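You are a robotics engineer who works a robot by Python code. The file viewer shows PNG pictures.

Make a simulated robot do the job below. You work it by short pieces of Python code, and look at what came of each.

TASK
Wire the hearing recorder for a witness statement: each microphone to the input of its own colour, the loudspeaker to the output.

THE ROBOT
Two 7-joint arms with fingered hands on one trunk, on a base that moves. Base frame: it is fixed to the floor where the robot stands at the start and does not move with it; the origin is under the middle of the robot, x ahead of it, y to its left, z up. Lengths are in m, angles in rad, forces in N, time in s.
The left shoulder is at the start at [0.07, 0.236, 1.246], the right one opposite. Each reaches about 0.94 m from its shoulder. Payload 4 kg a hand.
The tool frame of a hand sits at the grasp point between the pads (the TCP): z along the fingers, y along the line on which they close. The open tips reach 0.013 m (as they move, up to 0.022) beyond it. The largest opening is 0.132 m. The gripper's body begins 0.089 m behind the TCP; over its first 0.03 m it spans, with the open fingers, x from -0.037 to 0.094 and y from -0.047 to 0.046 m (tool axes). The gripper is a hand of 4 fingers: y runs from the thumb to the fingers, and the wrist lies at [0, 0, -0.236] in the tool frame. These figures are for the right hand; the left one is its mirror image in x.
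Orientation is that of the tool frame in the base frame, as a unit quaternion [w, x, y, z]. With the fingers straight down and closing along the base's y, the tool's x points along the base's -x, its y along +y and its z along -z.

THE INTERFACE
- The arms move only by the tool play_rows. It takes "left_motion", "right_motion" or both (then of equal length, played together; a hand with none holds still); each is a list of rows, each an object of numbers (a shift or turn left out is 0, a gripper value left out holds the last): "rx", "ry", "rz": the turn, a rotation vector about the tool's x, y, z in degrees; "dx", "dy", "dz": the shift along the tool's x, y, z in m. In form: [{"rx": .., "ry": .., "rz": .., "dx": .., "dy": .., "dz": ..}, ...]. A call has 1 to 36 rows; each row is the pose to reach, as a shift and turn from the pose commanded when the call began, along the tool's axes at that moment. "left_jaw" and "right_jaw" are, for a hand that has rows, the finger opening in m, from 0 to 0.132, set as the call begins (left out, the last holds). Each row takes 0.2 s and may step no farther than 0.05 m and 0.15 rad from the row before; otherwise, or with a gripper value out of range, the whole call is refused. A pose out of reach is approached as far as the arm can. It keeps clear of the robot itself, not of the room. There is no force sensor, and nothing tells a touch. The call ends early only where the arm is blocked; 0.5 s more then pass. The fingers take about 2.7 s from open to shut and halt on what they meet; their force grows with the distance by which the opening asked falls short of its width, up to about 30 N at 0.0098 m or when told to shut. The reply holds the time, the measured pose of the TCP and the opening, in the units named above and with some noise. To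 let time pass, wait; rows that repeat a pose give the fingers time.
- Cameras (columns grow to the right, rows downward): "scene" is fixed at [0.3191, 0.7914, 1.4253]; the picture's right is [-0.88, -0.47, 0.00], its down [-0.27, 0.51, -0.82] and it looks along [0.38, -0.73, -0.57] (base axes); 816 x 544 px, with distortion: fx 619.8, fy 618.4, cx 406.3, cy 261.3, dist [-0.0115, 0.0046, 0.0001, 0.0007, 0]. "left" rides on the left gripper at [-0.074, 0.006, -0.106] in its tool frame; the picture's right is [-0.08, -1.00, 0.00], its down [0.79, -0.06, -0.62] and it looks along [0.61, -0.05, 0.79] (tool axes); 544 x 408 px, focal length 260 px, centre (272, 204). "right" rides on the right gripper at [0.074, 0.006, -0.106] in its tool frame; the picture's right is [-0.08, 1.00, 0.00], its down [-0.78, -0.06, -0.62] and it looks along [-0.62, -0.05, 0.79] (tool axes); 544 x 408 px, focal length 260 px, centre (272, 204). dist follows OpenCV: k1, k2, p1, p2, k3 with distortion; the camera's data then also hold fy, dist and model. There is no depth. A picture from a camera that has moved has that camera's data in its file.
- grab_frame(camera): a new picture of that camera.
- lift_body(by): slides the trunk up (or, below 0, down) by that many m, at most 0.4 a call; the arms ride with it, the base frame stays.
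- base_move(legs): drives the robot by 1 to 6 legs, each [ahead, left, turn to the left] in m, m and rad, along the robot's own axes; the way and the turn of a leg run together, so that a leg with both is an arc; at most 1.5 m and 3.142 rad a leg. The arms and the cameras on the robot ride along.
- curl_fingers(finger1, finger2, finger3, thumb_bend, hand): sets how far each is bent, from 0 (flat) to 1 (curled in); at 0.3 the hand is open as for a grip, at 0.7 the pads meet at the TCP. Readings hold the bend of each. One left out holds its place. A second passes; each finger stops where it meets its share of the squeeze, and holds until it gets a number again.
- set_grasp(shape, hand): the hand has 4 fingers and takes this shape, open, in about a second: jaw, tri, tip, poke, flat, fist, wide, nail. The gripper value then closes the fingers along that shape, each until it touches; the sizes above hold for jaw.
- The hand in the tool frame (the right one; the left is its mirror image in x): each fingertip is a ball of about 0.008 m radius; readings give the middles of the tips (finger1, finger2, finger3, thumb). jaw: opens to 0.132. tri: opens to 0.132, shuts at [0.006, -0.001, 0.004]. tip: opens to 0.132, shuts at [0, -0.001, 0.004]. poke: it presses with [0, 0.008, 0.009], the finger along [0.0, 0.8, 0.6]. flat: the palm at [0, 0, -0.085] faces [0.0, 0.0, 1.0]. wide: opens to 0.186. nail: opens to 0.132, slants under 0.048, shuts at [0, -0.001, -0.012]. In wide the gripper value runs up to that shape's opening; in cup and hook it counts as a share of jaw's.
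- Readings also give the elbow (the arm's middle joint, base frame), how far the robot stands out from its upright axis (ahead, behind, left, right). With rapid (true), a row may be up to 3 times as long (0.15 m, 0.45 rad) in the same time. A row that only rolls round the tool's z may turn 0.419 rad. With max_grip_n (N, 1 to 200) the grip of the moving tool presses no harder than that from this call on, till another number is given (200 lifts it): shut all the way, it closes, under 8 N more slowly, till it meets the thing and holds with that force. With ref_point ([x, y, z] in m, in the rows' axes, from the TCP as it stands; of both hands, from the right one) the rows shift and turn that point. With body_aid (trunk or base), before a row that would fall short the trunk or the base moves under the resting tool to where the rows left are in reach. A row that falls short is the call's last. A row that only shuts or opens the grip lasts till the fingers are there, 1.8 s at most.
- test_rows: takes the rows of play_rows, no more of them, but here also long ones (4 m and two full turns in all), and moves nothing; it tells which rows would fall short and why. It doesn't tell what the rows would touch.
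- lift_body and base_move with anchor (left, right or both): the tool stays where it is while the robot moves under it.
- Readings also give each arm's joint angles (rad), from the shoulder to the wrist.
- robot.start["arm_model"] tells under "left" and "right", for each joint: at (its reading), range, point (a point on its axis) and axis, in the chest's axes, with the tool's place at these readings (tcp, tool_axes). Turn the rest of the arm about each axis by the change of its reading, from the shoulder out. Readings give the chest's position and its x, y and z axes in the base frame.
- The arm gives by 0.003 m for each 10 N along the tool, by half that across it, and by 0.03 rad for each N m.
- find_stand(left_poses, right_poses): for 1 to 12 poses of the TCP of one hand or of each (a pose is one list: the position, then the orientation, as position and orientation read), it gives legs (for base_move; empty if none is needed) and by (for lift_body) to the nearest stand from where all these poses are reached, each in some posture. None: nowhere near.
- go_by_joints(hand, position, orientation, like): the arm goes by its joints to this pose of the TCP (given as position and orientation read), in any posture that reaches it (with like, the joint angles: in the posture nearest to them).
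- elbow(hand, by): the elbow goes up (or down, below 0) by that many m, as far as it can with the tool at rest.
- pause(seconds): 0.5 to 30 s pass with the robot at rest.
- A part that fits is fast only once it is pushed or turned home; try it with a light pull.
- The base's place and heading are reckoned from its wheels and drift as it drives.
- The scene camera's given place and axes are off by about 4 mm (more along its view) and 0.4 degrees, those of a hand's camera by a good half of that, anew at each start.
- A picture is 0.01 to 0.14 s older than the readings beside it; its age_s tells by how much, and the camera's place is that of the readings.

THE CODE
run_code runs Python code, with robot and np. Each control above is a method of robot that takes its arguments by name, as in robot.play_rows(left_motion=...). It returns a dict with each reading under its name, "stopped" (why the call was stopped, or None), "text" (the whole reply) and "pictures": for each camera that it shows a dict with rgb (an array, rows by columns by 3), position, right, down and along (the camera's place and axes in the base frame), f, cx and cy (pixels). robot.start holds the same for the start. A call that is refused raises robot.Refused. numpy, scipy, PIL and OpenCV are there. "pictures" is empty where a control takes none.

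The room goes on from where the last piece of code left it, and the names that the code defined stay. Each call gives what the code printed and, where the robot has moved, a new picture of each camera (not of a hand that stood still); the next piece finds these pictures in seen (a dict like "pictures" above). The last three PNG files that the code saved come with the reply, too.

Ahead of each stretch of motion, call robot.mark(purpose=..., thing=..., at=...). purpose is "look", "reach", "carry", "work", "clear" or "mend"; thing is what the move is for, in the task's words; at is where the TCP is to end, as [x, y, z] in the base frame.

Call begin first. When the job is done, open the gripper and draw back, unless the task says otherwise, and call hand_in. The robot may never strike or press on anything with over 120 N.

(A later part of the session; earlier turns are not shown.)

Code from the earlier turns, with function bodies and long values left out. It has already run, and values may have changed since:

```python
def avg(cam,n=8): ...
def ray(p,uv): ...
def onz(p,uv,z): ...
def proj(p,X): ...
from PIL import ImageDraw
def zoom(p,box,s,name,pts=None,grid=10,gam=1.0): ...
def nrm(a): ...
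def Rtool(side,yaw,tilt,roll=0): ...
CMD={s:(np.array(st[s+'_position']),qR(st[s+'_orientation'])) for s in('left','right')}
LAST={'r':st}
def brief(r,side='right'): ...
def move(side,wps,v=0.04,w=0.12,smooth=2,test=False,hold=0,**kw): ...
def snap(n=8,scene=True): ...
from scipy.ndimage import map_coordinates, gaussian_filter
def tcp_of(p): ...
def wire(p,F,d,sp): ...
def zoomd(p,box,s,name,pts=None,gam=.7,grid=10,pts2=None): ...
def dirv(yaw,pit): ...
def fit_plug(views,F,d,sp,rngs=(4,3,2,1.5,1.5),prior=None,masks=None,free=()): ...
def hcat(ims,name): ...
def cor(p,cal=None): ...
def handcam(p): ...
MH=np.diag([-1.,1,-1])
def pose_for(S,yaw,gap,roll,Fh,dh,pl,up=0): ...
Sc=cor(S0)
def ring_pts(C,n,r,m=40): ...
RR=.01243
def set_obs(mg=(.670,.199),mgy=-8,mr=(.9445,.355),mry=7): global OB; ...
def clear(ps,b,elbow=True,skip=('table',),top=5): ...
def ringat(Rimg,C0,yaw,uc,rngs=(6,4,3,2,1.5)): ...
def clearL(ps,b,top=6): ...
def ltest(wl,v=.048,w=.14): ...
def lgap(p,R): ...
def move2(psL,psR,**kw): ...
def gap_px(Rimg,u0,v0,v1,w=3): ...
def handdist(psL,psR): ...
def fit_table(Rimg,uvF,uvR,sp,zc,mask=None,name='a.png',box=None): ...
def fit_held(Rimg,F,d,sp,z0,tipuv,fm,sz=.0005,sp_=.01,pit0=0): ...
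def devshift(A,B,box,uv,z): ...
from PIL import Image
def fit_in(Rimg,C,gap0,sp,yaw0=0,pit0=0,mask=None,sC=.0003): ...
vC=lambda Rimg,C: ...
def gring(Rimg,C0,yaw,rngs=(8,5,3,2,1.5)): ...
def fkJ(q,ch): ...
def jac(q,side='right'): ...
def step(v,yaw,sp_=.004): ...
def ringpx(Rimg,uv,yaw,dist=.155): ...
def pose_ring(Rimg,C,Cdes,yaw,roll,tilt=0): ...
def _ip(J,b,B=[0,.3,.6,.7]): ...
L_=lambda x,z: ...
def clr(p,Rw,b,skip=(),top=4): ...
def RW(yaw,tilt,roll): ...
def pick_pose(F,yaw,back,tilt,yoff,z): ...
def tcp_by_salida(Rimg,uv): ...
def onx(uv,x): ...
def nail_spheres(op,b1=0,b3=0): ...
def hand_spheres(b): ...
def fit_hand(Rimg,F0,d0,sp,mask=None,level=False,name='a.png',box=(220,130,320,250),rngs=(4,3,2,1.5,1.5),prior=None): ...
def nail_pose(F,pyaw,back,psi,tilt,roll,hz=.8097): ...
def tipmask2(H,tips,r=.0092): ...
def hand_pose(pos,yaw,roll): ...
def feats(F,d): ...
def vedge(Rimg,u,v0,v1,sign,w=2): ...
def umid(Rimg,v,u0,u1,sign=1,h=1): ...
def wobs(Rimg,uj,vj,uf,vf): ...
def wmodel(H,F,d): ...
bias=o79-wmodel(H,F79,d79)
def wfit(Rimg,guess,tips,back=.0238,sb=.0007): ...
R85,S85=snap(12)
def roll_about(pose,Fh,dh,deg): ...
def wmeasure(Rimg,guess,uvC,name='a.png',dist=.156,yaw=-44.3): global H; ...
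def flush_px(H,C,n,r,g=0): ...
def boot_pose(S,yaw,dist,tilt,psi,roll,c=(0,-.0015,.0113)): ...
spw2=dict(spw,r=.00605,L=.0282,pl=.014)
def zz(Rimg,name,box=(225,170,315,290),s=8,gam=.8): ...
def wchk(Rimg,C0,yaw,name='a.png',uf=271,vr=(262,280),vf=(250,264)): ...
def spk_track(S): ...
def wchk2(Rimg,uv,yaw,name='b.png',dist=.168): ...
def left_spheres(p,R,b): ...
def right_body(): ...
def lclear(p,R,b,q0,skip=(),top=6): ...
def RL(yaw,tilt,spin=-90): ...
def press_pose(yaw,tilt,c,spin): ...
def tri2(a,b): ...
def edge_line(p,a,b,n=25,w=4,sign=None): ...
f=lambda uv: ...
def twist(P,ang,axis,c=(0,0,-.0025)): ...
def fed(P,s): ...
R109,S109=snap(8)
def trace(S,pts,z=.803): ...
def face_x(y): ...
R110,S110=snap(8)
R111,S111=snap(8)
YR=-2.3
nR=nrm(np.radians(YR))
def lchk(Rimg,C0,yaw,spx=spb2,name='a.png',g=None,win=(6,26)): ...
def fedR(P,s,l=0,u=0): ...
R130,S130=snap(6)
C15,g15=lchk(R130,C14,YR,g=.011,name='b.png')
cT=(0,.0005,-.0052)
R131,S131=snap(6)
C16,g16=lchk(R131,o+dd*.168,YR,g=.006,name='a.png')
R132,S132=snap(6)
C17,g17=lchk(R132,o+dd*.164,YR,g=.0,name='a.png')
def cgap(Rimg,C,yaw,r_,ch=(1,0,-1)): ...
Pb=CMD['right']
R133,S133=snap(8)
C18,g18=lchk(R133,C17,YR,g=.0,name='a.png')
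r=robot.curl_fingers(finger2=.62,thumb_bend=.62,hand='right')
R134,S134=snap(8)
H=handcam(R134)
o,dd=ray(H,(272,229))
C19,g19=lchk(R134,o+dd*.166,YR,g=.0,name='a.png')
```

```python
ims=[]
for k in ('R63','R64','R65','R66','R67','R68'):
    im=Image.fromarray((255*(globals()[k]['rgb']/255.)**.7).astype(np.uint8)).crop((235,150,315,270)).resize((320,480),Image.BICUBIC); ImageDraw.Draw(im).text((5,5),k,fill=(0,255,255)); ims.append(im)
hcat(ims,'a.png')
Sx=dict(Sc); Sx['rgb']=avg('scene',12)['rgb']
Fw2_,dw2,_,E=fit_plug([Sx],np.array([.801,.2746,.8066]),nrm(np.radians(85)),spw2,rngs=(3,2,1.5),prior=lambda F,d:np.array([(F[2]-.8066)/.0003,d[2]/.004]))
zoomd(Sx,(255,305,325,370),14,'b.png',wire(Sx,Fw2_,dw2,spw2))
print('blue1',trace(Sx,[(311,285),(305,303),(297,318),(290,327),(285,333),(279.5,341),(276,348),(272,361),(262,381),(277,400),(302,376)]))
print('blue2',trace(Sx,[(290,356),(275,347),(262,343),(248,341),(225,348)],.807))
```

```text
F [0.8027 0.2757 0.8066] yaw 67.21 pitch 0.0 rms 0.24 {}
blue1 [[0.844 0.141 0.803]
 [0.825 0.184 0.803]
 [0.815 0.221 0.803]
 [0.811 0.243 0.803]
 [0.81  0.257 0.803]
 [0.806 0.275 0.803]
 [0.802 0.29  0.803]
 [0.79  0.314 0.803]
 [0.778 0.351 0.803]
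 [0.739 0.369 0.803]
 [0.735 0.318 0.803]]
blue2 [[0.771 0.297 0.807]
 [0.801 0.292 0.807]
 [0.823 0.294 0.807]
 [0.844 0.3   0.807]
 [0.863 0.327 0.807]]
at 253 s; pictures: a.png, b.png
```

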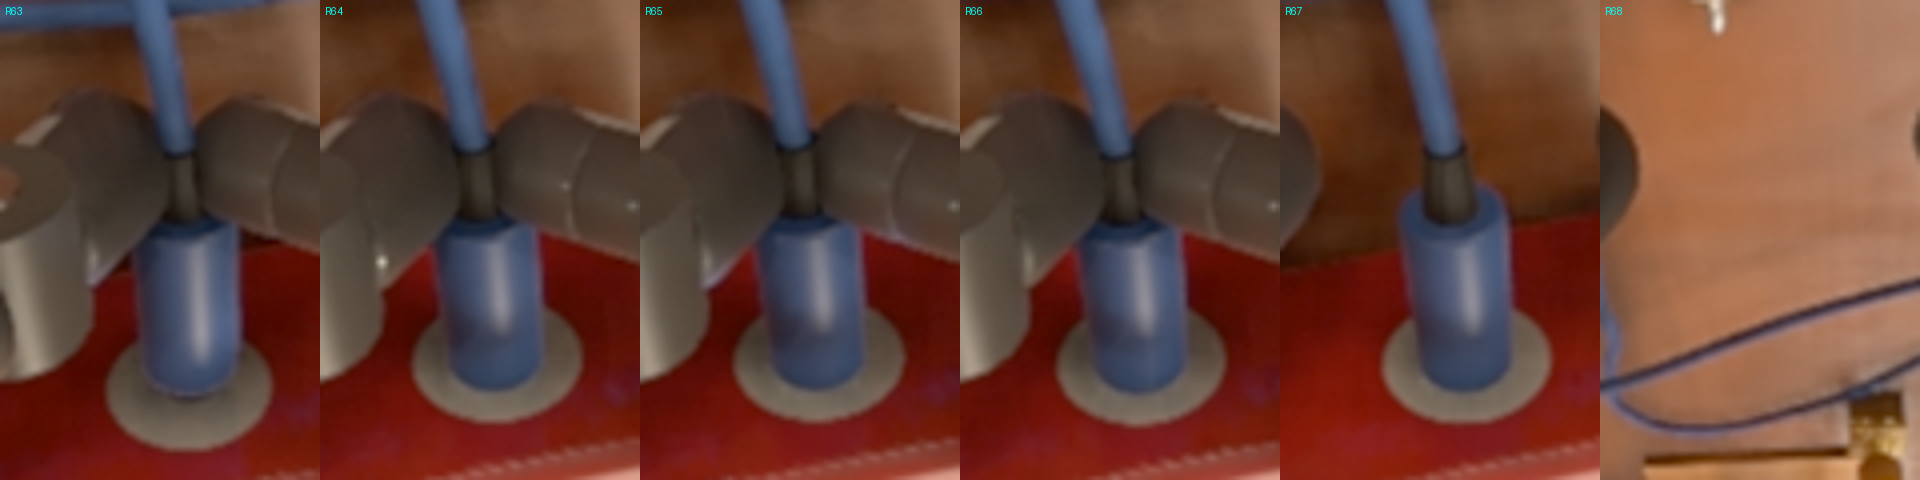

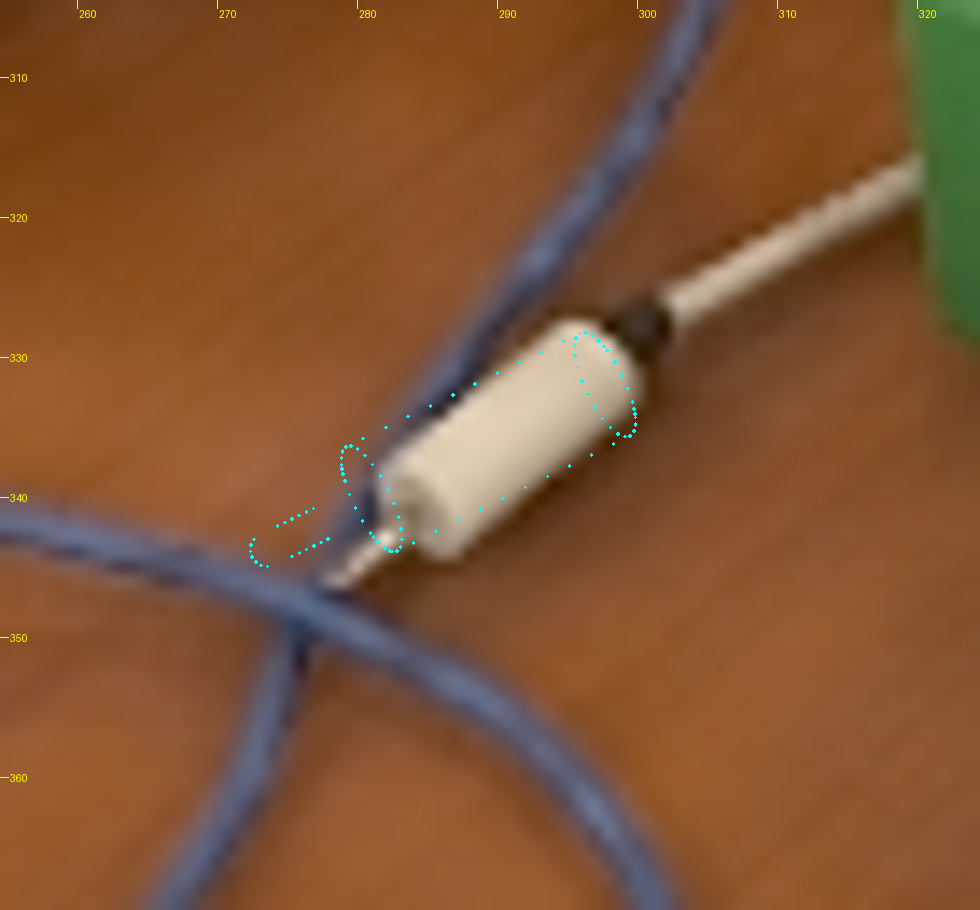

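```python
a=onz(Sc,(284,341.3),.8066); b=onz(Sc,(297.5,330.8),.8066); print(a,b,np.linalg.norm(a-b),np.degrees(np.arctan2(*(a-b)[1::-1])))
Hc=cor(R110); print('mic top corners',[onz(Hc,uv,.852) for uv in [(141,95),(168,200),(0,96)]],'neck',onz(Hc,(103,156),.852))
Hc=cor(R111); print('mic top corners',[onz(Hc,uv,.852) for uv in [(70,135),(120,264)]],'neck',onz(Hc,(28,217),.852))
o=OB['rec']; OB['rec']=('box',o[1]+np.array([.003,0,0]),o[2],o[3])
OB['b1']=('cap',np.array([.9125,.120,.83]),np.array([.872,.1216,.829]),.0072)
Fw=a; yw=86
for psi in (-6,-10,-13,-16):
    pp,Rw=nail_pose(Fw,yw,.0248,psi,8,2.2)
    print(psi,pp.round(4),clr(pp,Rw,['n',.02,0,0],top=6),clr(pp+[0,0,.008],Rw,['n',.012,.22,.22],top=3,skip=('table',)))
```

```text
[0.7973 0.2757 0.8066] [0.7935 0.2477 0.8066] 0.028300240402795815 82.39075828277288
mic top corners [array([0.7668, 0.2218, 0.852 ]), array([0.7555, 0.1518, 0.852 ]), array([0.6911, 0.2303, 0.852 ])] neck [0.7277 0.1898 0.852 ]
mic top corners [array([0.7667, 0.2223, 0.852 ]), array([0.7509, 0.1539, 0.852 ])] neck [0.7261 0.1891 0.852 ]
-6 [0.7938 0.2529 0.7981] [(-8.1, 'gbase', 'f1'), (-0.3, 'table', 'th'), (1.7, 'table', 'f2'), (4.3, 'table', 'f1'), (10.5, 'table', 'f3'), (13.9, 'gbase', 'f2')] [(-7.5, 'gbase', 'f1'), (14.9, 'gbase', 'f2'), (22.1, 'gneck', 'f1')]
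-10 [0.7938 0.253  0.7981] [(-3.3, 'gbase', 'f1'), (-0.5, 'table', 'th'), (1.9, 'table', 'f2'), (5.4, 'table', 'f1'), (11.4, 'table', 'f3'), (17.4, 'gbase', 'f2')] [(-3.1, 'gbase', 'f1'), (18.7, 'gbase', 'f2'), (23.5, 'gneck', 'palm')]
-13 [0.7938 0.2531 0.7981] [(-0.6, 'table', 'th'), (0.2, 'gbase', 'f1'), (2.0, 'table', 'f2'), (6.2, 'table', 'f1'), (12.0, 'table', 'f3'), (20.1, 'gbase', 'f2')] [(0.3, 'gbase', 'f1'), (21.2, 'gneck', 'cam'), (21.5, 'gbase', 'f2')]
-16 [0.7938 0.2532 0.7981] [(-0.7, 'table', 'th'), (2.1, 'table', 'f2'), (3.7, 'gbase', 'f1'), (6.9, 'table', 'f1'), (12.6, 'table', 'f3'), (17.0, 'gneck', 'cam')] [(3.7, 'gbase', 'f1'), (17.0, 'gneck', 'cam'), (24.2, 'gbase', 'f2')]
at 253 s; pictures: none, as the robot has not moved
```

```python
yw=82.4
pN,RwN=nail_pose(Fw,yw,.0248,-12.5,8,1.5); RN=RwN@MH; print(pN)
p0,R0=CMD['right']
wW=[(p0+[-.006,0,.03],R0),((.866,.17,.885),Rtool('right',14,8,0)),((.845,.225,.885),Rtool('right',42,6,0)),((.812,.252,.872),Rtool('right',64,7,1)),(np.r_[pN[:2],.858],RN)]
ps=move('right',wW,v=.03,w=.15,test=True); clear(ps,['n',.03,0,0],top=7); clear(ps[:4],(.45,.62,.3,.62),top=4)
```

```text
[0.7925 0.2533 0.7981]
11 every row is in reach
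right fingertips at the last pose, as now bent (base frame): [[0.739, 0.248, 0.852], [0.773, 0.26, 0.853], [0.732, 0.299, 0.859], [0.816, 0.244, 0.852]]
11 [('rec', (0.0158, 'f3', 0)), ('gneck', (0.0172, 'cam', 10)), ('gneck2', (0.0172, 'cam', 10)), ('b1', (0.0235, 'f2', 0)), ('gbase', (0.027, 'f1', 10)), ('ghead', (0.0334, 'cam', 8)), ('w1', (0.0737, 'th', 0))]
4 [('rec', (0.0106, 'f3', 0)), ('b1', (0.0109, 'f2', 0)), ('ghead', (0.0377, 'cam', 3)), ('gneck2', (0.0381, 'cam', 3))]
at 253 s; pictures: scene
```

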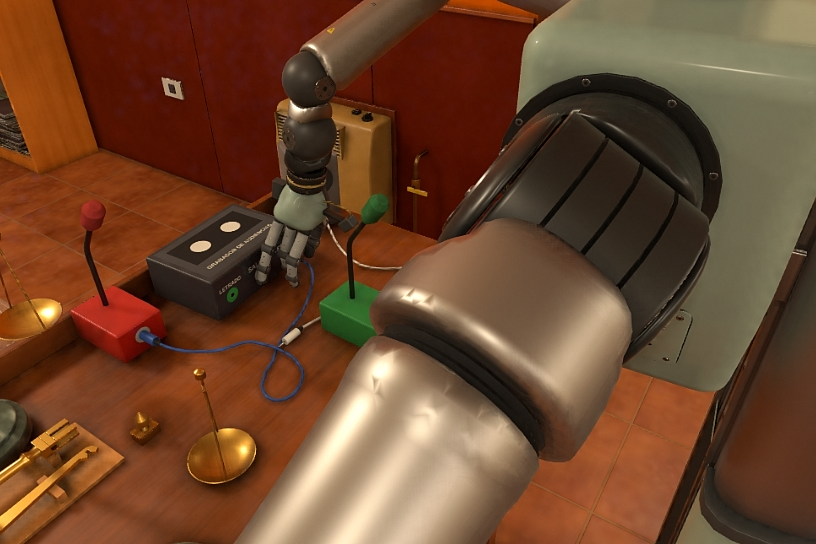

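```python
robot.mark(purpose='reach',thing="loudspeaker's cable, free plug",at=list(map(float,pN)))
r=move('right',wW,v=.03,w=.15,right_jaw=0.026)
R135,S135=snap(8)
zoom(R135,(0,0,544,408),2,'a.png',gam=.7,grid=40)
Hc=cor(R135); print(proj(Hc,Fw),proj(Hc,b))
```

```text
t 255.7 stopped None pos [0.7939, 0.2514, 0.8566] err [ 0.0014 -0.0019 -0.0014] rot [-0.18 -0.18 -0.13] w 0.0259 bend [0.01, 0.67, 0.04, 0.51]
  tips [[0.0232, 0.1033, -0.012], [-0.0001, 0.0217, -0.0104], [-0.0232, 0.0979, -0.0096], [-0.0002, -0.0228, -0.0138]] q [1.831, 0.272, -2.169, 1.792, -0.866, 0.148, 0.291] elbow [0.7073, -0.0244, 1.3091] chest [0.3059, 0.2797, 1.2425]
[275.5007 167.1413] [262.6965 132.484 ]
at 256 s; pictures: scene, right, a.png
```

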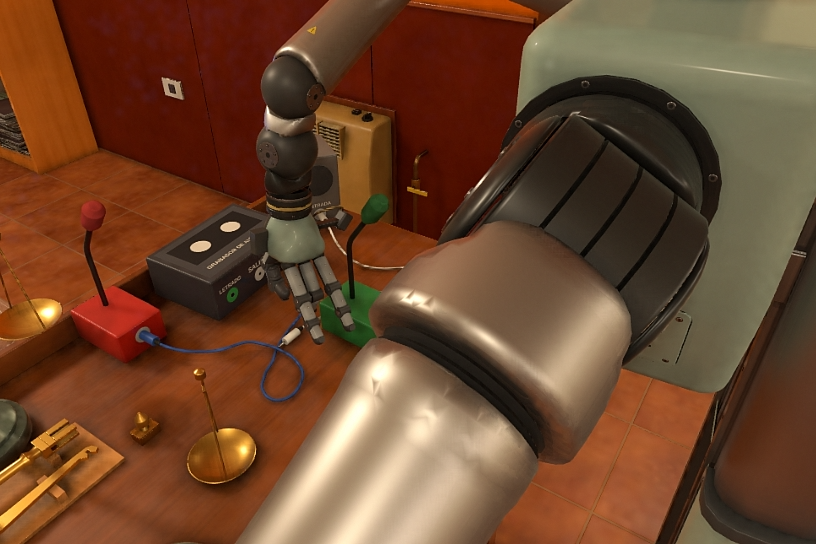

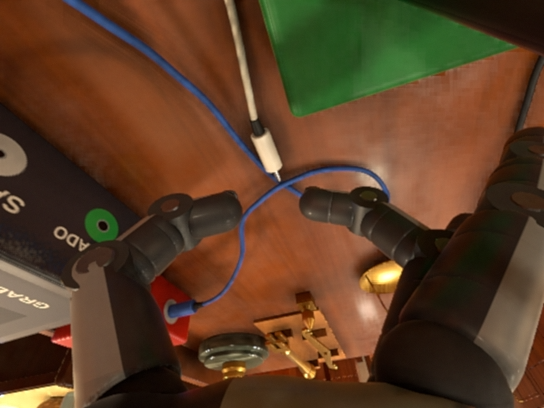

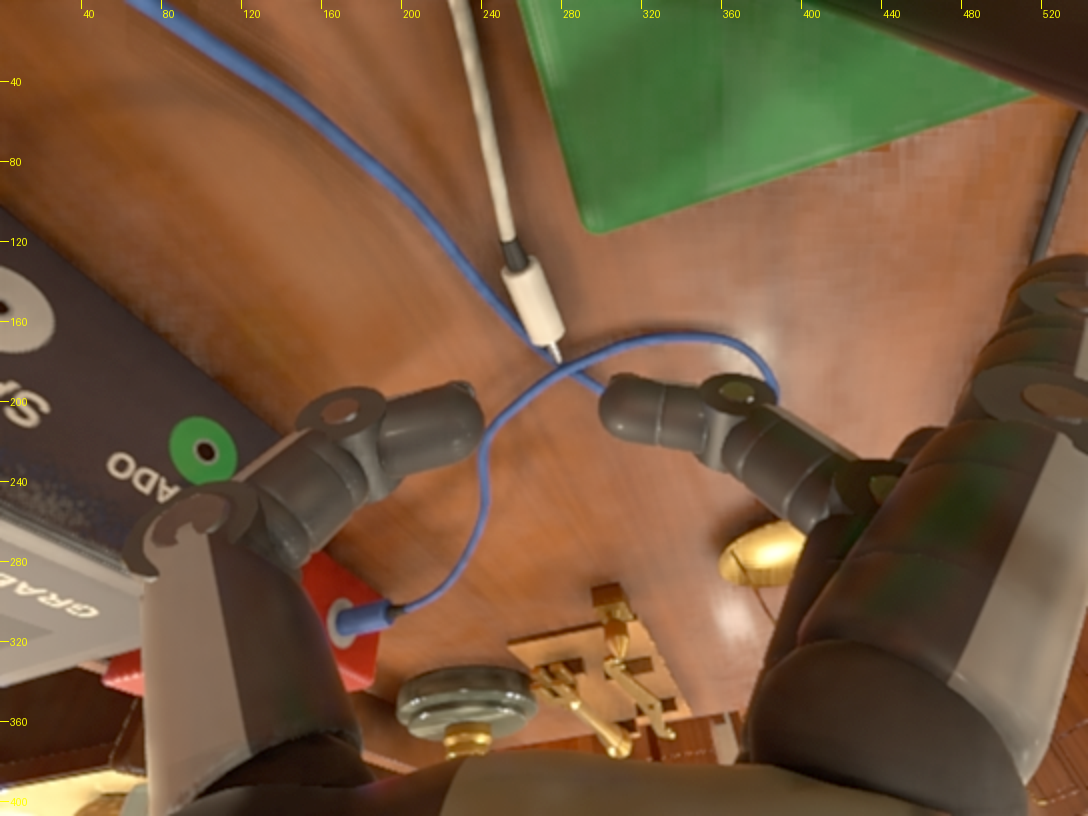

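```python
Fw,dw=fit_table(R135,(273,166),(259,134),spw2,.8066,name='a.png',box=(215,95,315,205))
print('blue',[onz(Hc,uv,Fw[2]-.0038).round(4) for uv in [(200,95),(220,118),(237,140),(250,154),(262,168),(275,181)]])
print('blue2',[onz(Hc,uv,Fw[2]+.0005).round(4) for uv in [(262,197),(282,185),(300,176),(330,168)]])
print('pin tip',Fw+dw*.014)
print('mic foot/top',onz(Hc,(297,116),.8005),onz(Hc,(297,116),.852),onz(Hc,(515,48),.8005))
t,R=tcp_of(R135); print(t)
zoom(R135,(225,110,305,200),10,'b.png',gam=.8)
```

```text
len 0.02655276255756009
F [0.7988 0.2756 0.8052] yaw 84.16 pitch -0.01 rms 0.18 {}
blue [array([0.8162, 0.2132, 0.8014]), array([0.8136, 0.23  , 0.8014]), array([0.812 , 0.2478, 0.8014]), array([0.8096, 0.2612, 0.8014]), array([0.8075, 0.2757, 0.8014]), array([0.8042, 0.2912, 0.8014])]
blue2 [array([0.8185, 0.2978, 0.8057]), array([0.7999, 0.2937, 0.8057]), array([0.7849, 0.2919, 0.8057]), array([0.7631, 0.295 , 0.8057])]
pin tip [0.8002 0.2895 0.8052]
mic foot/top [0.7708 0.2502 0.8005] [0.768  0.2231 0.852 ] [0.6495 0.2666 0.8005]
[0.7937 0.2528 0.8566]
at 256 s; pictures: a.png, b.png
```

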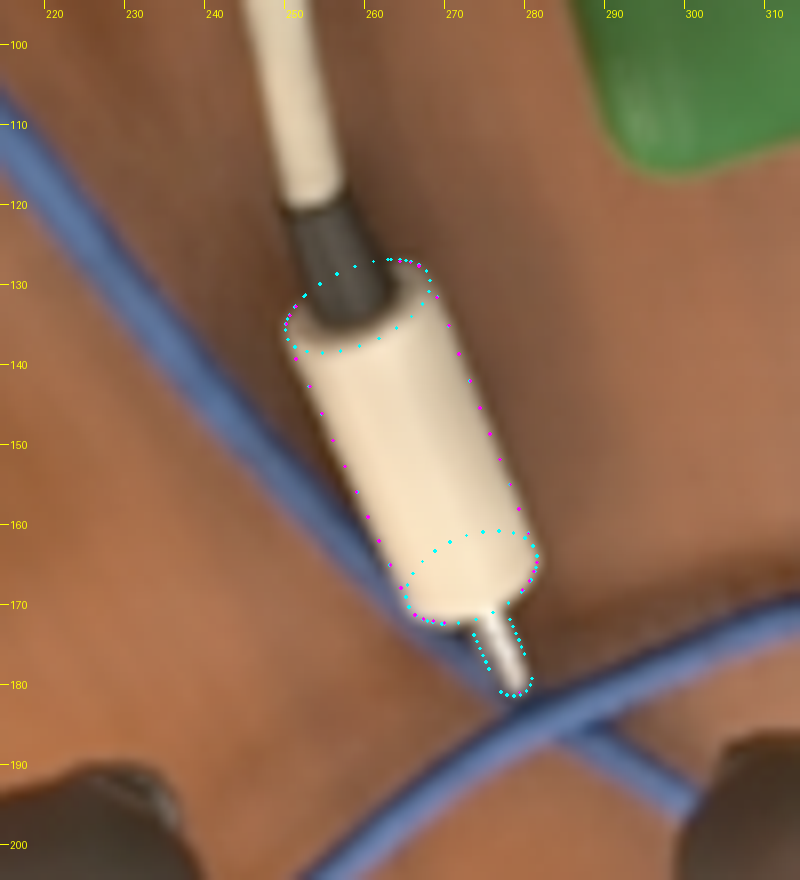

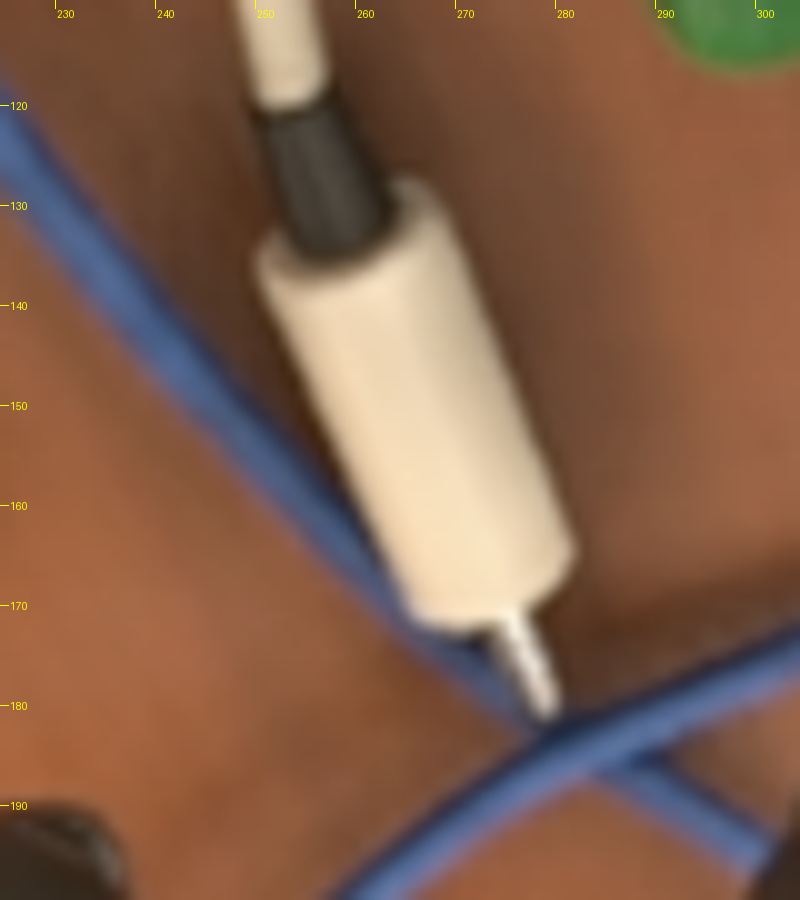

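```python
yw=84.2
pN,RwN=nail_pose(Fw,yw,.0245,-14.2,8,1.5); RN=RwN@MH; pN=pN-np.array([.0012,-.0005,0]); print(pN,clr(pN+[.0012,-.0005,0],RwN,['n',.019,0,0],top=6))
r=move('right',[(np.r_[pN[:2],.816],RN)],v=.016,right_jaw=0.019)
R136,S136=snap(8)
Hc=cor(R136); t,R=tcp_of(R136); Rw=R@MH
F_,d_=fit_table(R136,proj(Hc,Fw),proj(Hc,Fw-dw*.028),spw2,.8056,name='a.png',box=(215,130,325,250))
tips=np.array(r['right_fingertips'])@MH.T; c=t+Rw@((tips[1]+tips[3])/2); print('centre',c,'behind',(F_-c)@d_,'side(left)',(c-F_)@np.cross([0,0,1],d_),'above',c[2]-F_[2])
print('mic',devshift(S133,S136,(352,292,385,340),(365,310),.85))
```

```text
[0.7935 0.2539 0.7981] [(-0.4, 'table', 'th'), (1.8, 'table', 'f2'), (3.6, 'gbase', 'f1'), (5.2, 'table', 'f1'), (11.1, 'table', 'f3'), (16.2, 'gneck', 'cam')]
t 257.0 stopped None pos [0.7944, 0.2529, 0.8145] err [ 0.0009 -0.001  -0.0015] rot [-0.27 -0.1   0.19] w 0.0184 bend [0.03, 0.7, 0.0, 0.53]
  tips [[0.0231, 0.099, -0.0089], [-0.0002, 0.0168, -0.011], [-0.0225, 0.1028, -0.012], [0.0002, -0.019, -0.0121]] q [1.744, 0.248, -2.201, 1.723, -0.829, 0.106, 0.243] elbow [0.7154, -0.015, 1.2832] chest [0.3059, 0.2797, 1.2425]
len 0.02789188149147724
F [0.7984 0.2764 0.8046] yaw 84.16 pitch -0.01 rms 0.16 {}
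centre [0.7962 0.2511 0.8256] behind 0.025369425570874377 side(left) -0.00038971782540181226 above 0.021055972924051813
mic (array([ 0.0047, -0.0004,  0.    ]), 0.853)
at 257 s; pictures: scene, right, a.png
```

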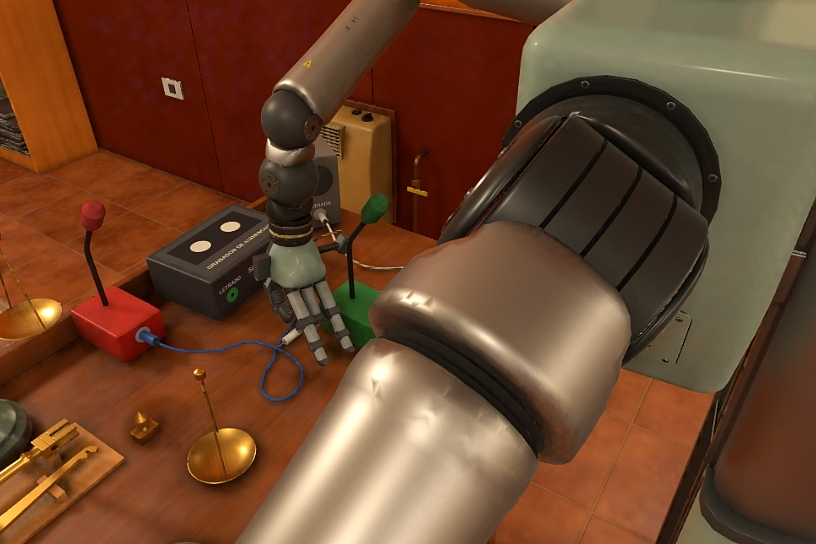

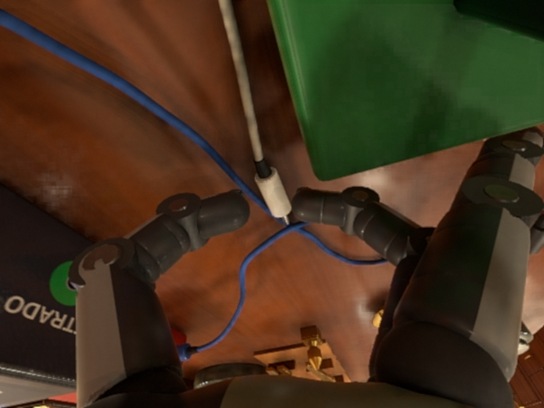

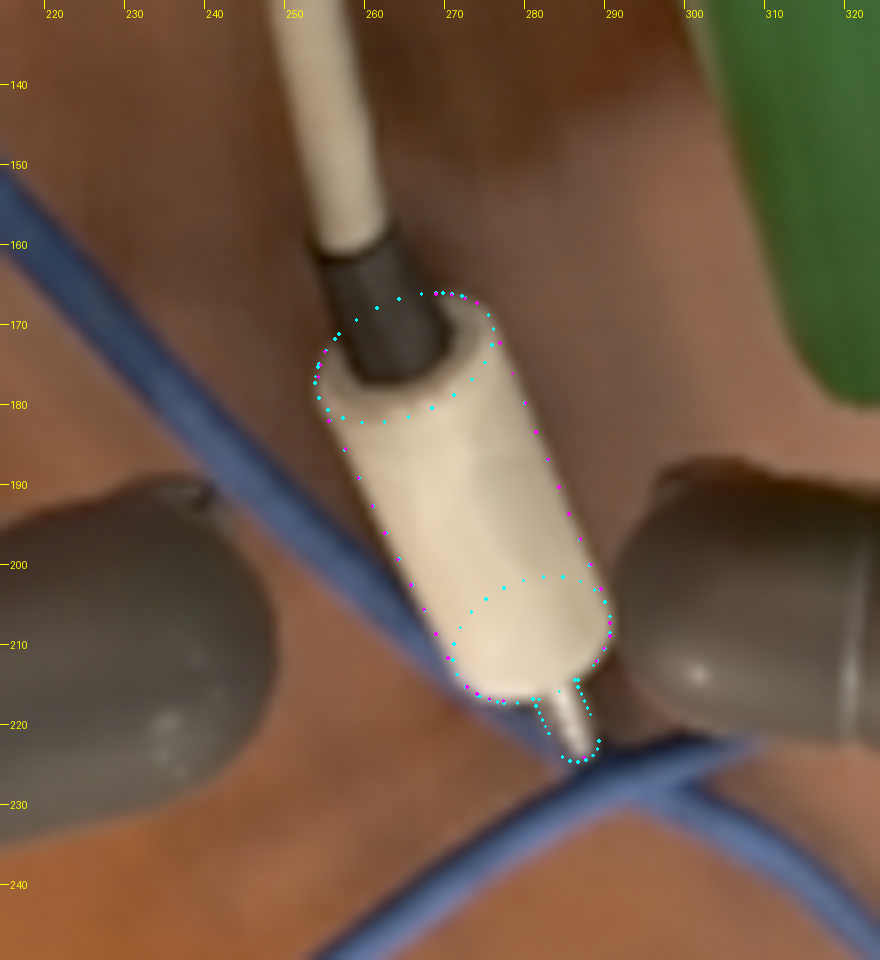

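```python
print('mic corner',onz(Hc,(320,180),.852))
p0,R0=CMD['right']; pg=p0+d_*.0025+np.cross([0,0,1],d_)*.001; pg[2]=.7988
r=move('right',[(np.r_[pg[:2],.808],RN),(pg,RN)],v=.006,smooth=1)
R137,S137=snap(6)
zoom(R137,(215,150,335,270),7,'a.png',gam=.8)
```

```text
mic corner [0.7682 0.2226 0.852 ]
t 257.9 stopped None pos [0.7944, 0.2544, 0.8003] err [ 0.0016 -0.0021  0.0015] rot [-0.16 -0.43 -0.09] w 0.0194 bend [0.03, 0.7, 0.0, 0.54]
  tips [[0.0231, 0.099, -0.0089], [-0.0002, 0.0168, -0.011], [-0.0225, 0.1028, -0.012], [-0.0002, -0.0189, -0.0132]] q [1.712, 0.234, -2.208, 1.698, -0.817, 0.086, 0.236] elbow [0.7131, -0.011, 1.272] chest [0.3057, 0.2796, 1.2427]
at 258 s; pictures: scene, right, a.png
```

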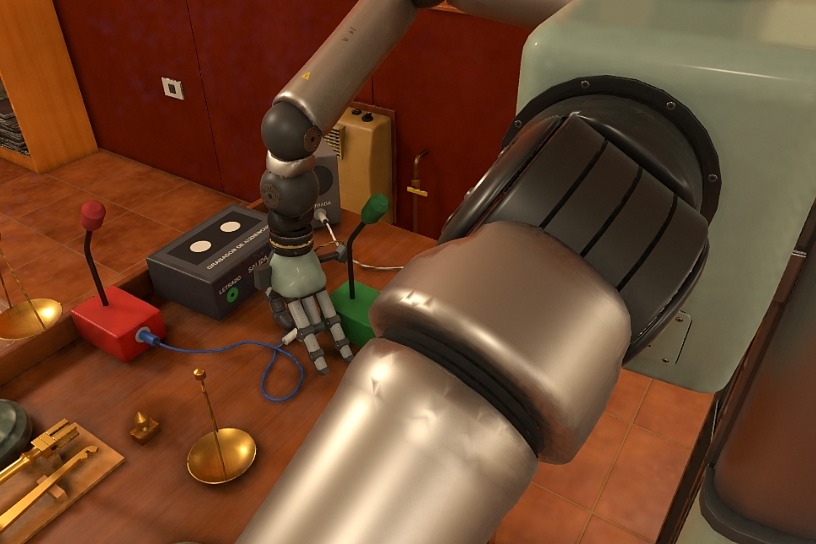

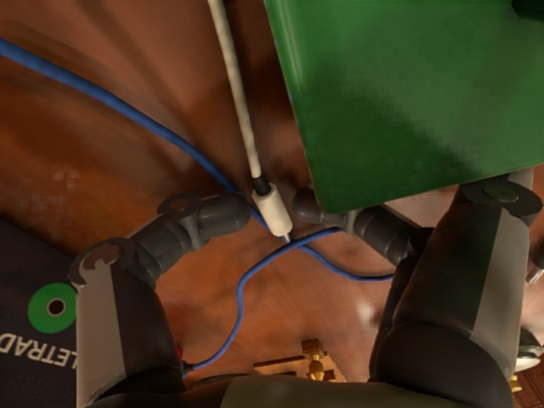

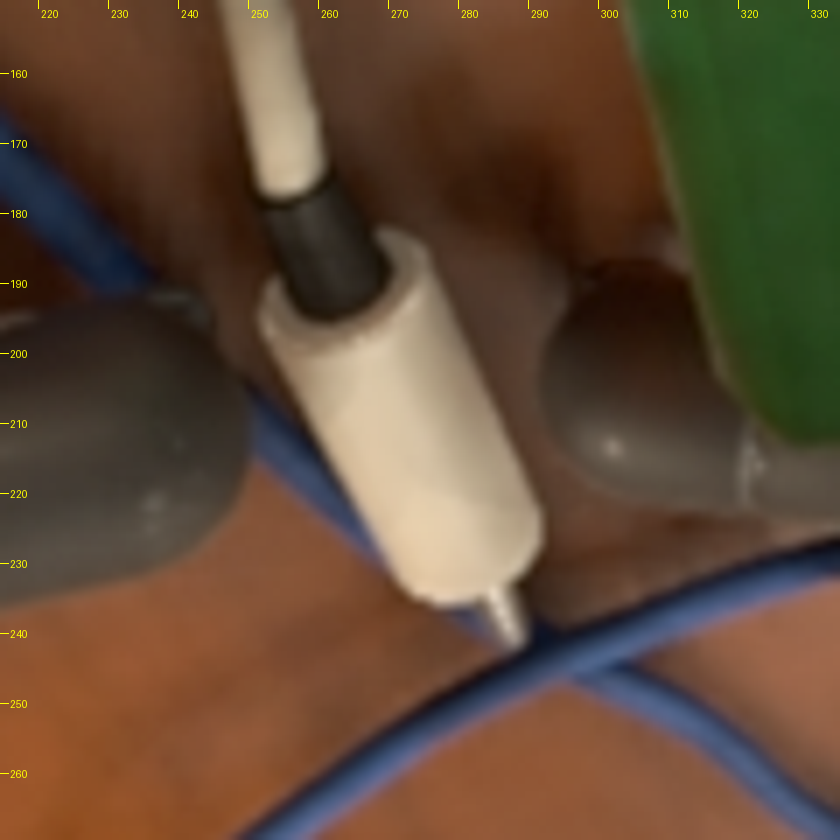

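```python
r=move('right',[CMD['right']],right_jaw=0.0,max_grip_n=5)
R138,S138=snap(6)
zoom(R138,(215,150,335,270),7,'a.png',gam=.8)
```

```text
t 259.2 stopped None pos [0.7942, 0.2544, 0.8003] err [ 0.0014 -0.0021  0.0015] rot [-0.22 -0.35  0.08] w 0.0078 bend [0.09, 0.74, 0.07, 0.9]
  tips [[0.023, 0.0939, -0.0043], [0.0003, 0.0101, -0.0112], [-0.0225, 0.0958, -0.0073], [-0.0002, -0.0154, -0.0125]] q [1.712, 0.234, -2.208, 1.698, -0.819, 0.086, 0.236] elbow [0.7131, -0.011, 1.272] chest [0.3056, 0.2796, 1.2426]
at 259 s; pictures: scene, right, a.png
```

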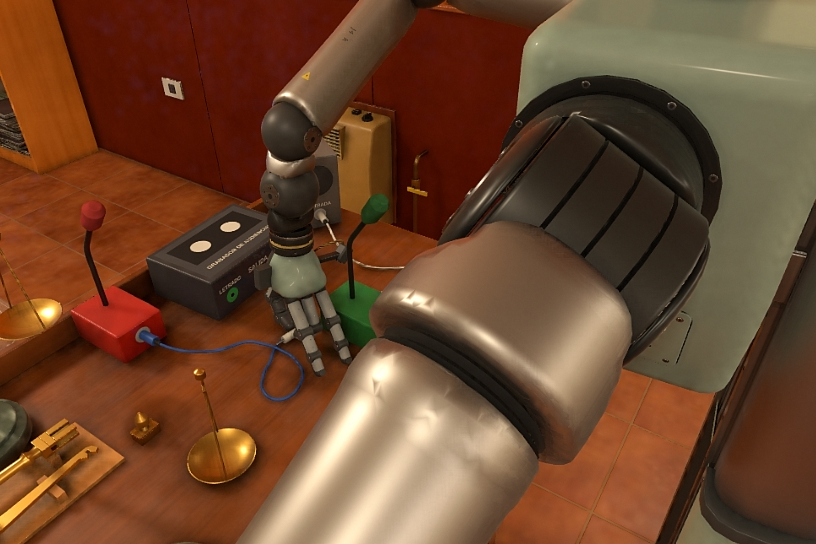

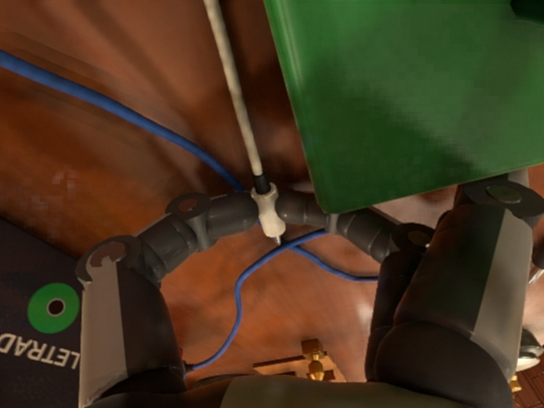

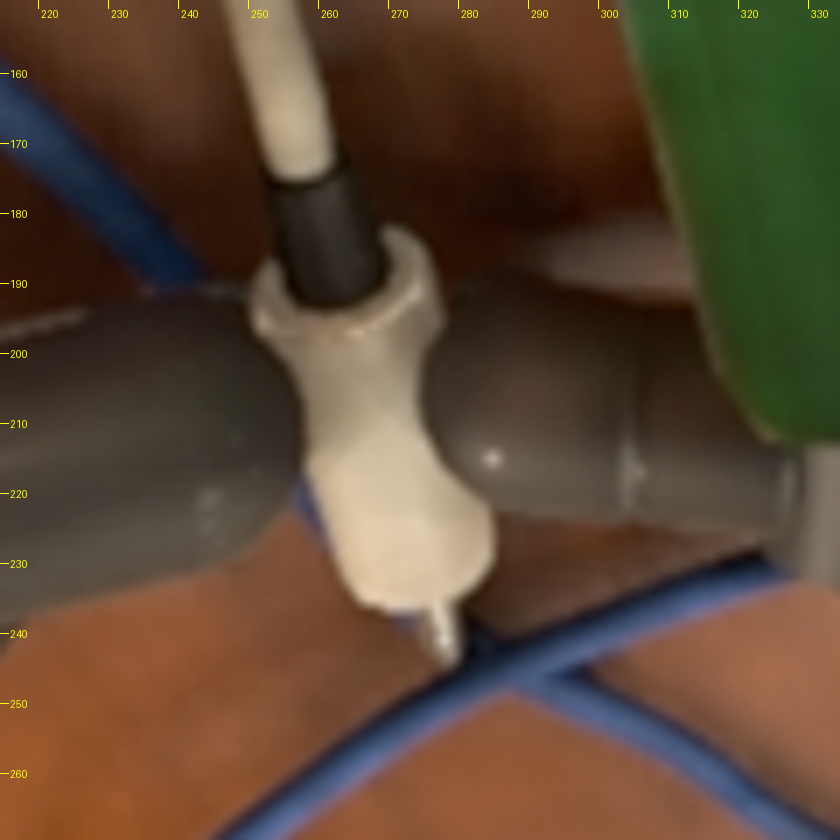

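```python
Ssal=np.array([.9145,.1868,.8297])
robot.mark(purpose='carry',thing="loudspeaker's plug to the output",at=[.872,.188,.819])
p0,R0=CMD['right']
r=move('right',[(p0+[0,0,.017],R0)],v=.008,smooth=1)
R139,S139=snap(6)
zoom(R139,(215,150,335,270),7,'a.png',gam=.8)
```

```text
t 260.3 stopped None pos [0.7928, 0.2545, 0.8141] err [ 0.     -0.002  -0.0017] rot [-0.1  -0.12  0.09] w 0.0052 bend [0.19, 0.74, 0.12, 0.9]
  tips [[0.0236, 0.0855, -0.0003], [-0.0004, 0.0091, -0.0107], [-0.0238, 0.0909, -0.0038], [-0.0002, -0.0136, -0.0128]] q [1.751, 0.241, -2.206, 1.726, -0.824, 0.108, 0.255] elbow [0.7178, -0.0143, 1.2837] chest [0.3058, 0.2788, 1.2412]
at 260 s; pictures: scene, right, a.png
```

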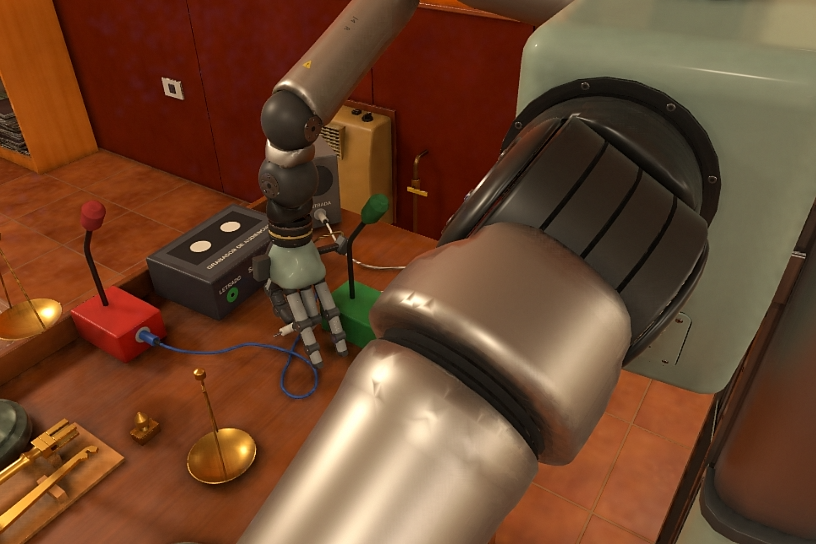

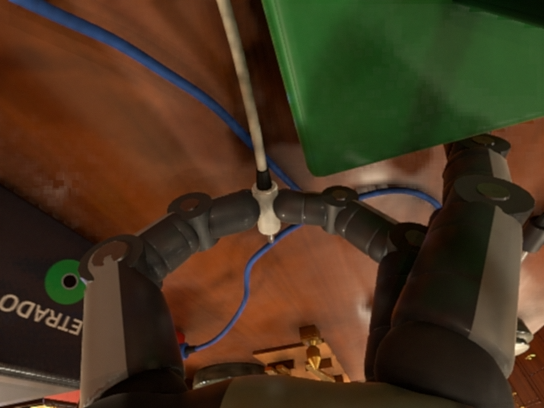

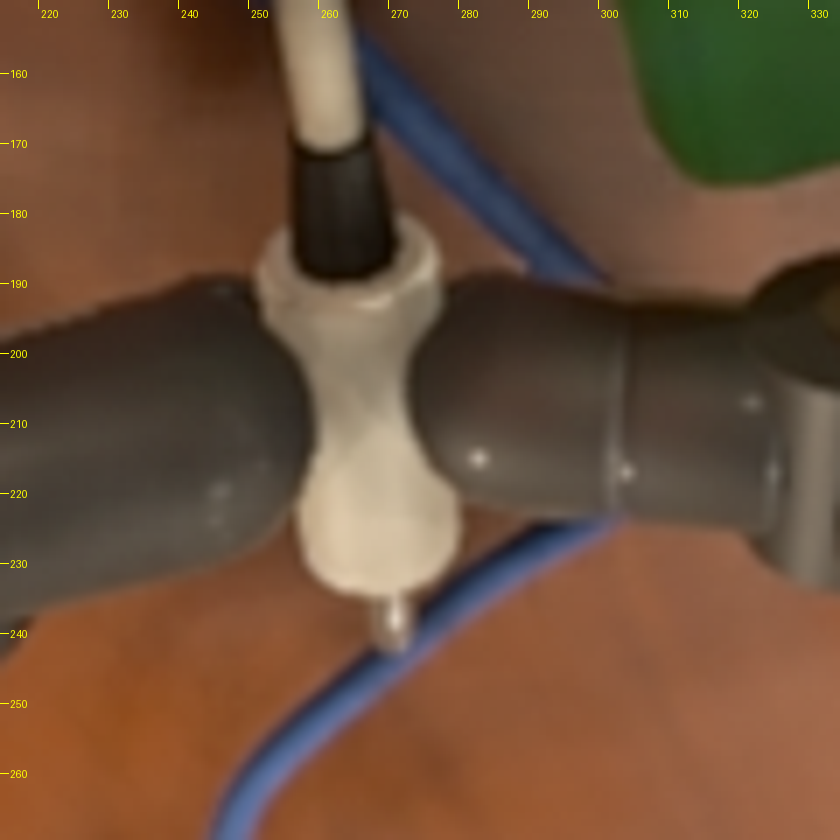

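```python
H=handcam(R139); t,R=tcp_of(R139); Rw=R@MH
tips=np.array(LAST['r']['right_fingertips'])@MH.T; c=(tips[1]+tips[3])/2
m=lambda e:~((e[:,1]>194)&(e[:,1]<222))
for z0 in (.002,-.002):
    F_,d_,_,E=fit_plug([H],np.array([.021,-.003,z0]),dirv(0.0,-.14),spw2,rngs=(3,2,1.5,1.5),masks=[m],prior=lambda F,d:(proj(H,F+d*(.014-.00175))-[270.7,239.6])/np.array([.2,.4]))
    v=c-F_; print('behind',-v@d_,'off',v-d_*(v@d_),'world pitch',np.degrees(np.arcsin((Rw@d_)[2])))
zoomd(H,(235,165,305,255),10,'a.png',wire(H,F_,d_,spw2),pts2=E[0][0][E[0][2]>0])
print(bias)
zoom(R85,(235,165,305,255),10,'b.png',gam=.8)
```

```text
F [ 0.0214 -0.0027  0.0013] yaw -0.1 pitch -7.05 rms 0.19 {}
behind 0.02222215885687868 off [0.001  0.0004 0.0077] world pitch 0.2560206254470039
F [ 0.0214 -0.0027  0.0012] yaw -0.08 pitch -6.97 rms 0.17 {}
behind 0.022237965548489842 off [0.001  0.0004 0.0078] world pitch 0.33739054271518926
[ 0.1015 -0.1896 -0.1555  0.1024 -0.0046  0.4792]
at 260 s; pictures: a.png, b.png
```

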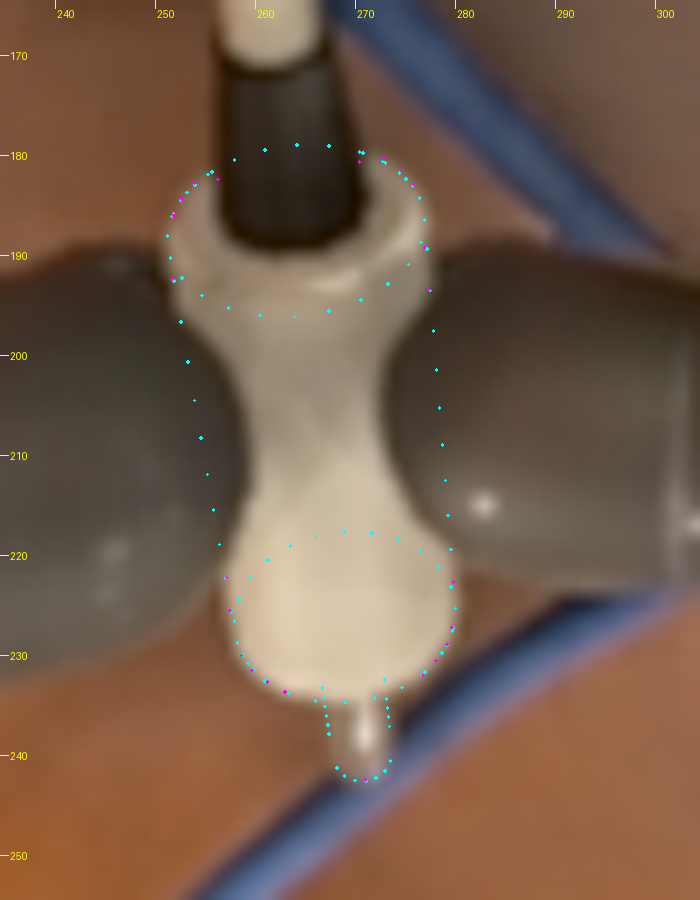

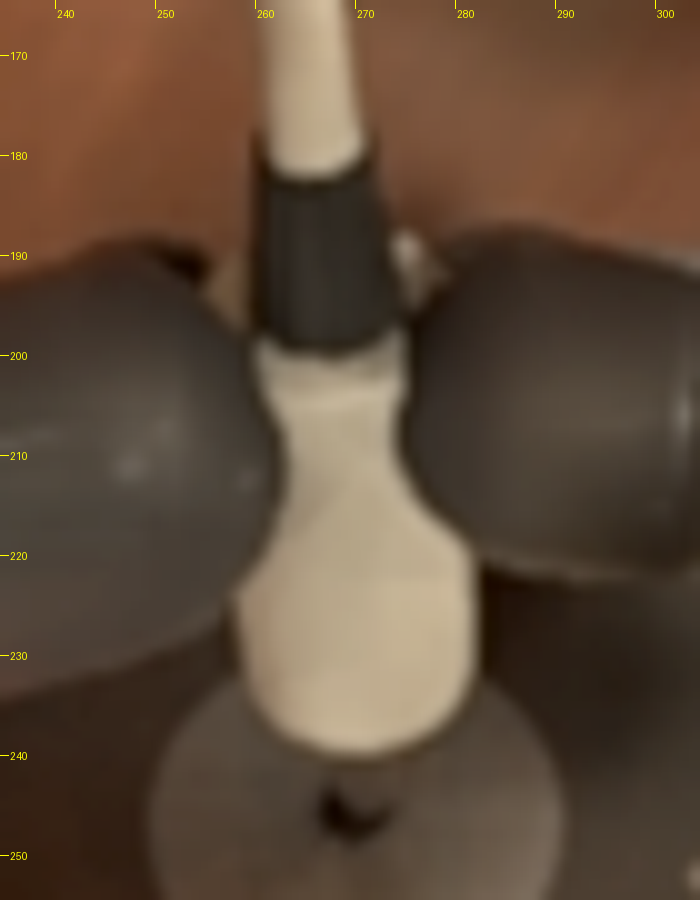

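```python
Fh,dh=F_,d_
for k in ('gneck','gneck2'): pass
Ssal=np.array([.9147,.1858,.8297]); YI=YR+3.5
pI,RI=pose_for(Ssal,YI,.006,0,Fh,dh,.014); print(pI)
p0,R0=CMD['right']
wC=[(p0+[.008,.003,.014],R0),((.832,.25,.838),Rtool('right',62,7.5,1)),((.853,.225,.836),Rtool('right',38,7,0)),((.866,.20,.831),Rtool('right',16,7,0)),(pI,RI)]
ps=move('right',wC,v=.018,w=.15,test=True); clear(ps,['n',.005,.26,.26],top=7); clear(ps,['n',.005,0,0],top=4,skip=())
print([round(float(face_x((p+R@MH@(Fh+dh*.014))[1])+.002-(p+R@MH@(Fh+dh*.014))[0]),3) for p,R in ps])
for s in (0,.012,.014): print(s,clr(pI+nR*s,RI@MH,['n',.005,.26,.26],top=4))
```

```text
[0.8735 0.1876 0.8259]
11 every row is in reach
right fingertips at the last pose, as now bent (base frame): [[0.849, 0.27, 0.822], [0.872, 0.195, 0.836], [0.895, 0.277, 0.831], [0.873, 0.172, 0.838]]
11 [('gneck', (0.0108, 'cam', 8)), ('gneck2', (0.012, 'cam', 8)), ('gbase', (0.0126, 'f1', 0)), ('rec', (0.0134, 'f3', 10)), ('b1', (0.02, 'th', 10)), ('ghead', (0.0493, 'fore', 0)), ('rbase', (0.094, 'f3', 10))]
11 [('gneck', (0.0108, 'cam', 8)), ('gneck2', (0.012, 'cam', 8)), ('rec', (0.016, 'f3', 10)), ('gbase', (0.0174, 'f1', 0))]
[0.106, 0.092, 0.074, 0.059, 0.047, 0.037, 0.028, 0.02, 0.014, 0.008, 0.006]
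0 [(11.0, 'table', 'f1'), (13.4, 'rec', 'f3'), (15.0, 'gneck', 'cam'), (16.5, 'table', 'f3')]
0.012 [(1.4, 'rec', 'f3'), (11.0, 'table', 'f1'), (16.5, 'table', 'f3'), (17.7, 'rec', 'th')]
0.014 [(-0.6, 'rec', 'f3'), (11.0, 'table', 'f1'), (15.7, 'rec', 'th'), (16.5, 'table', 'f3')]
at 260 s; pictures: scene
```

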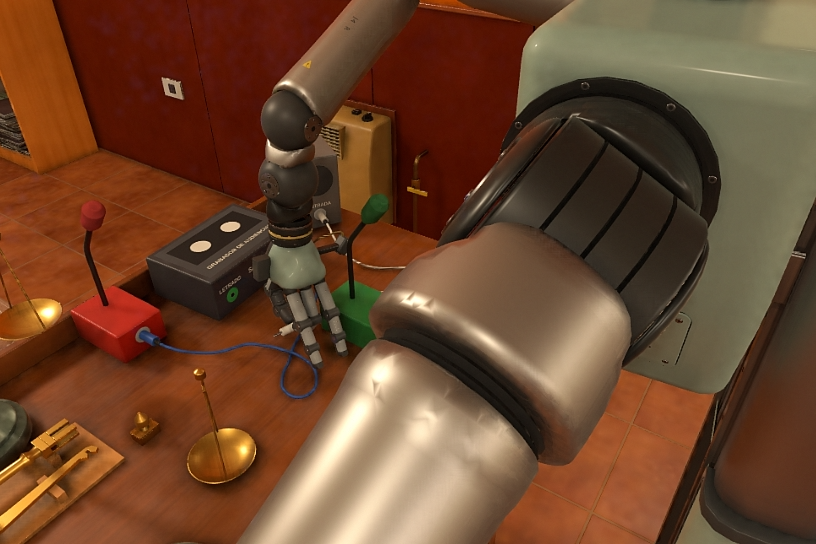

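```python
r=move('right',wC,v=.018,w=.15,max_grip_n=10)
R140,S140=snap(8)
zoom(R140,(230,165,320,290),8,'a.png',gam=.8)
```

```text
t 262.8 stopped None pos [0.8746, 0.1847, 0.8242] err [ 0.0011 -0.0029 -0.0017] rot [-0.31 -0.02  0.07] w 0.0036 bend [0.26, 0.74, 0.18, 0.89]
  tips [[0.0235, 0.0779, 0.0039], [-0.0004, 0.0091, -0.0107], [-0.0234, 0.0841, 0.0012], [-0.0007, -0.0146, -0.0115]] q [1.686, 0.318, -2.08, 1.566, -1.061, -0.005, 1.229] elbow [0.713, -0.0384, 1.2638] chest [0.3064, 0.2791, 1.2384]
at 263 s; pictures: scene, right, a.png
```

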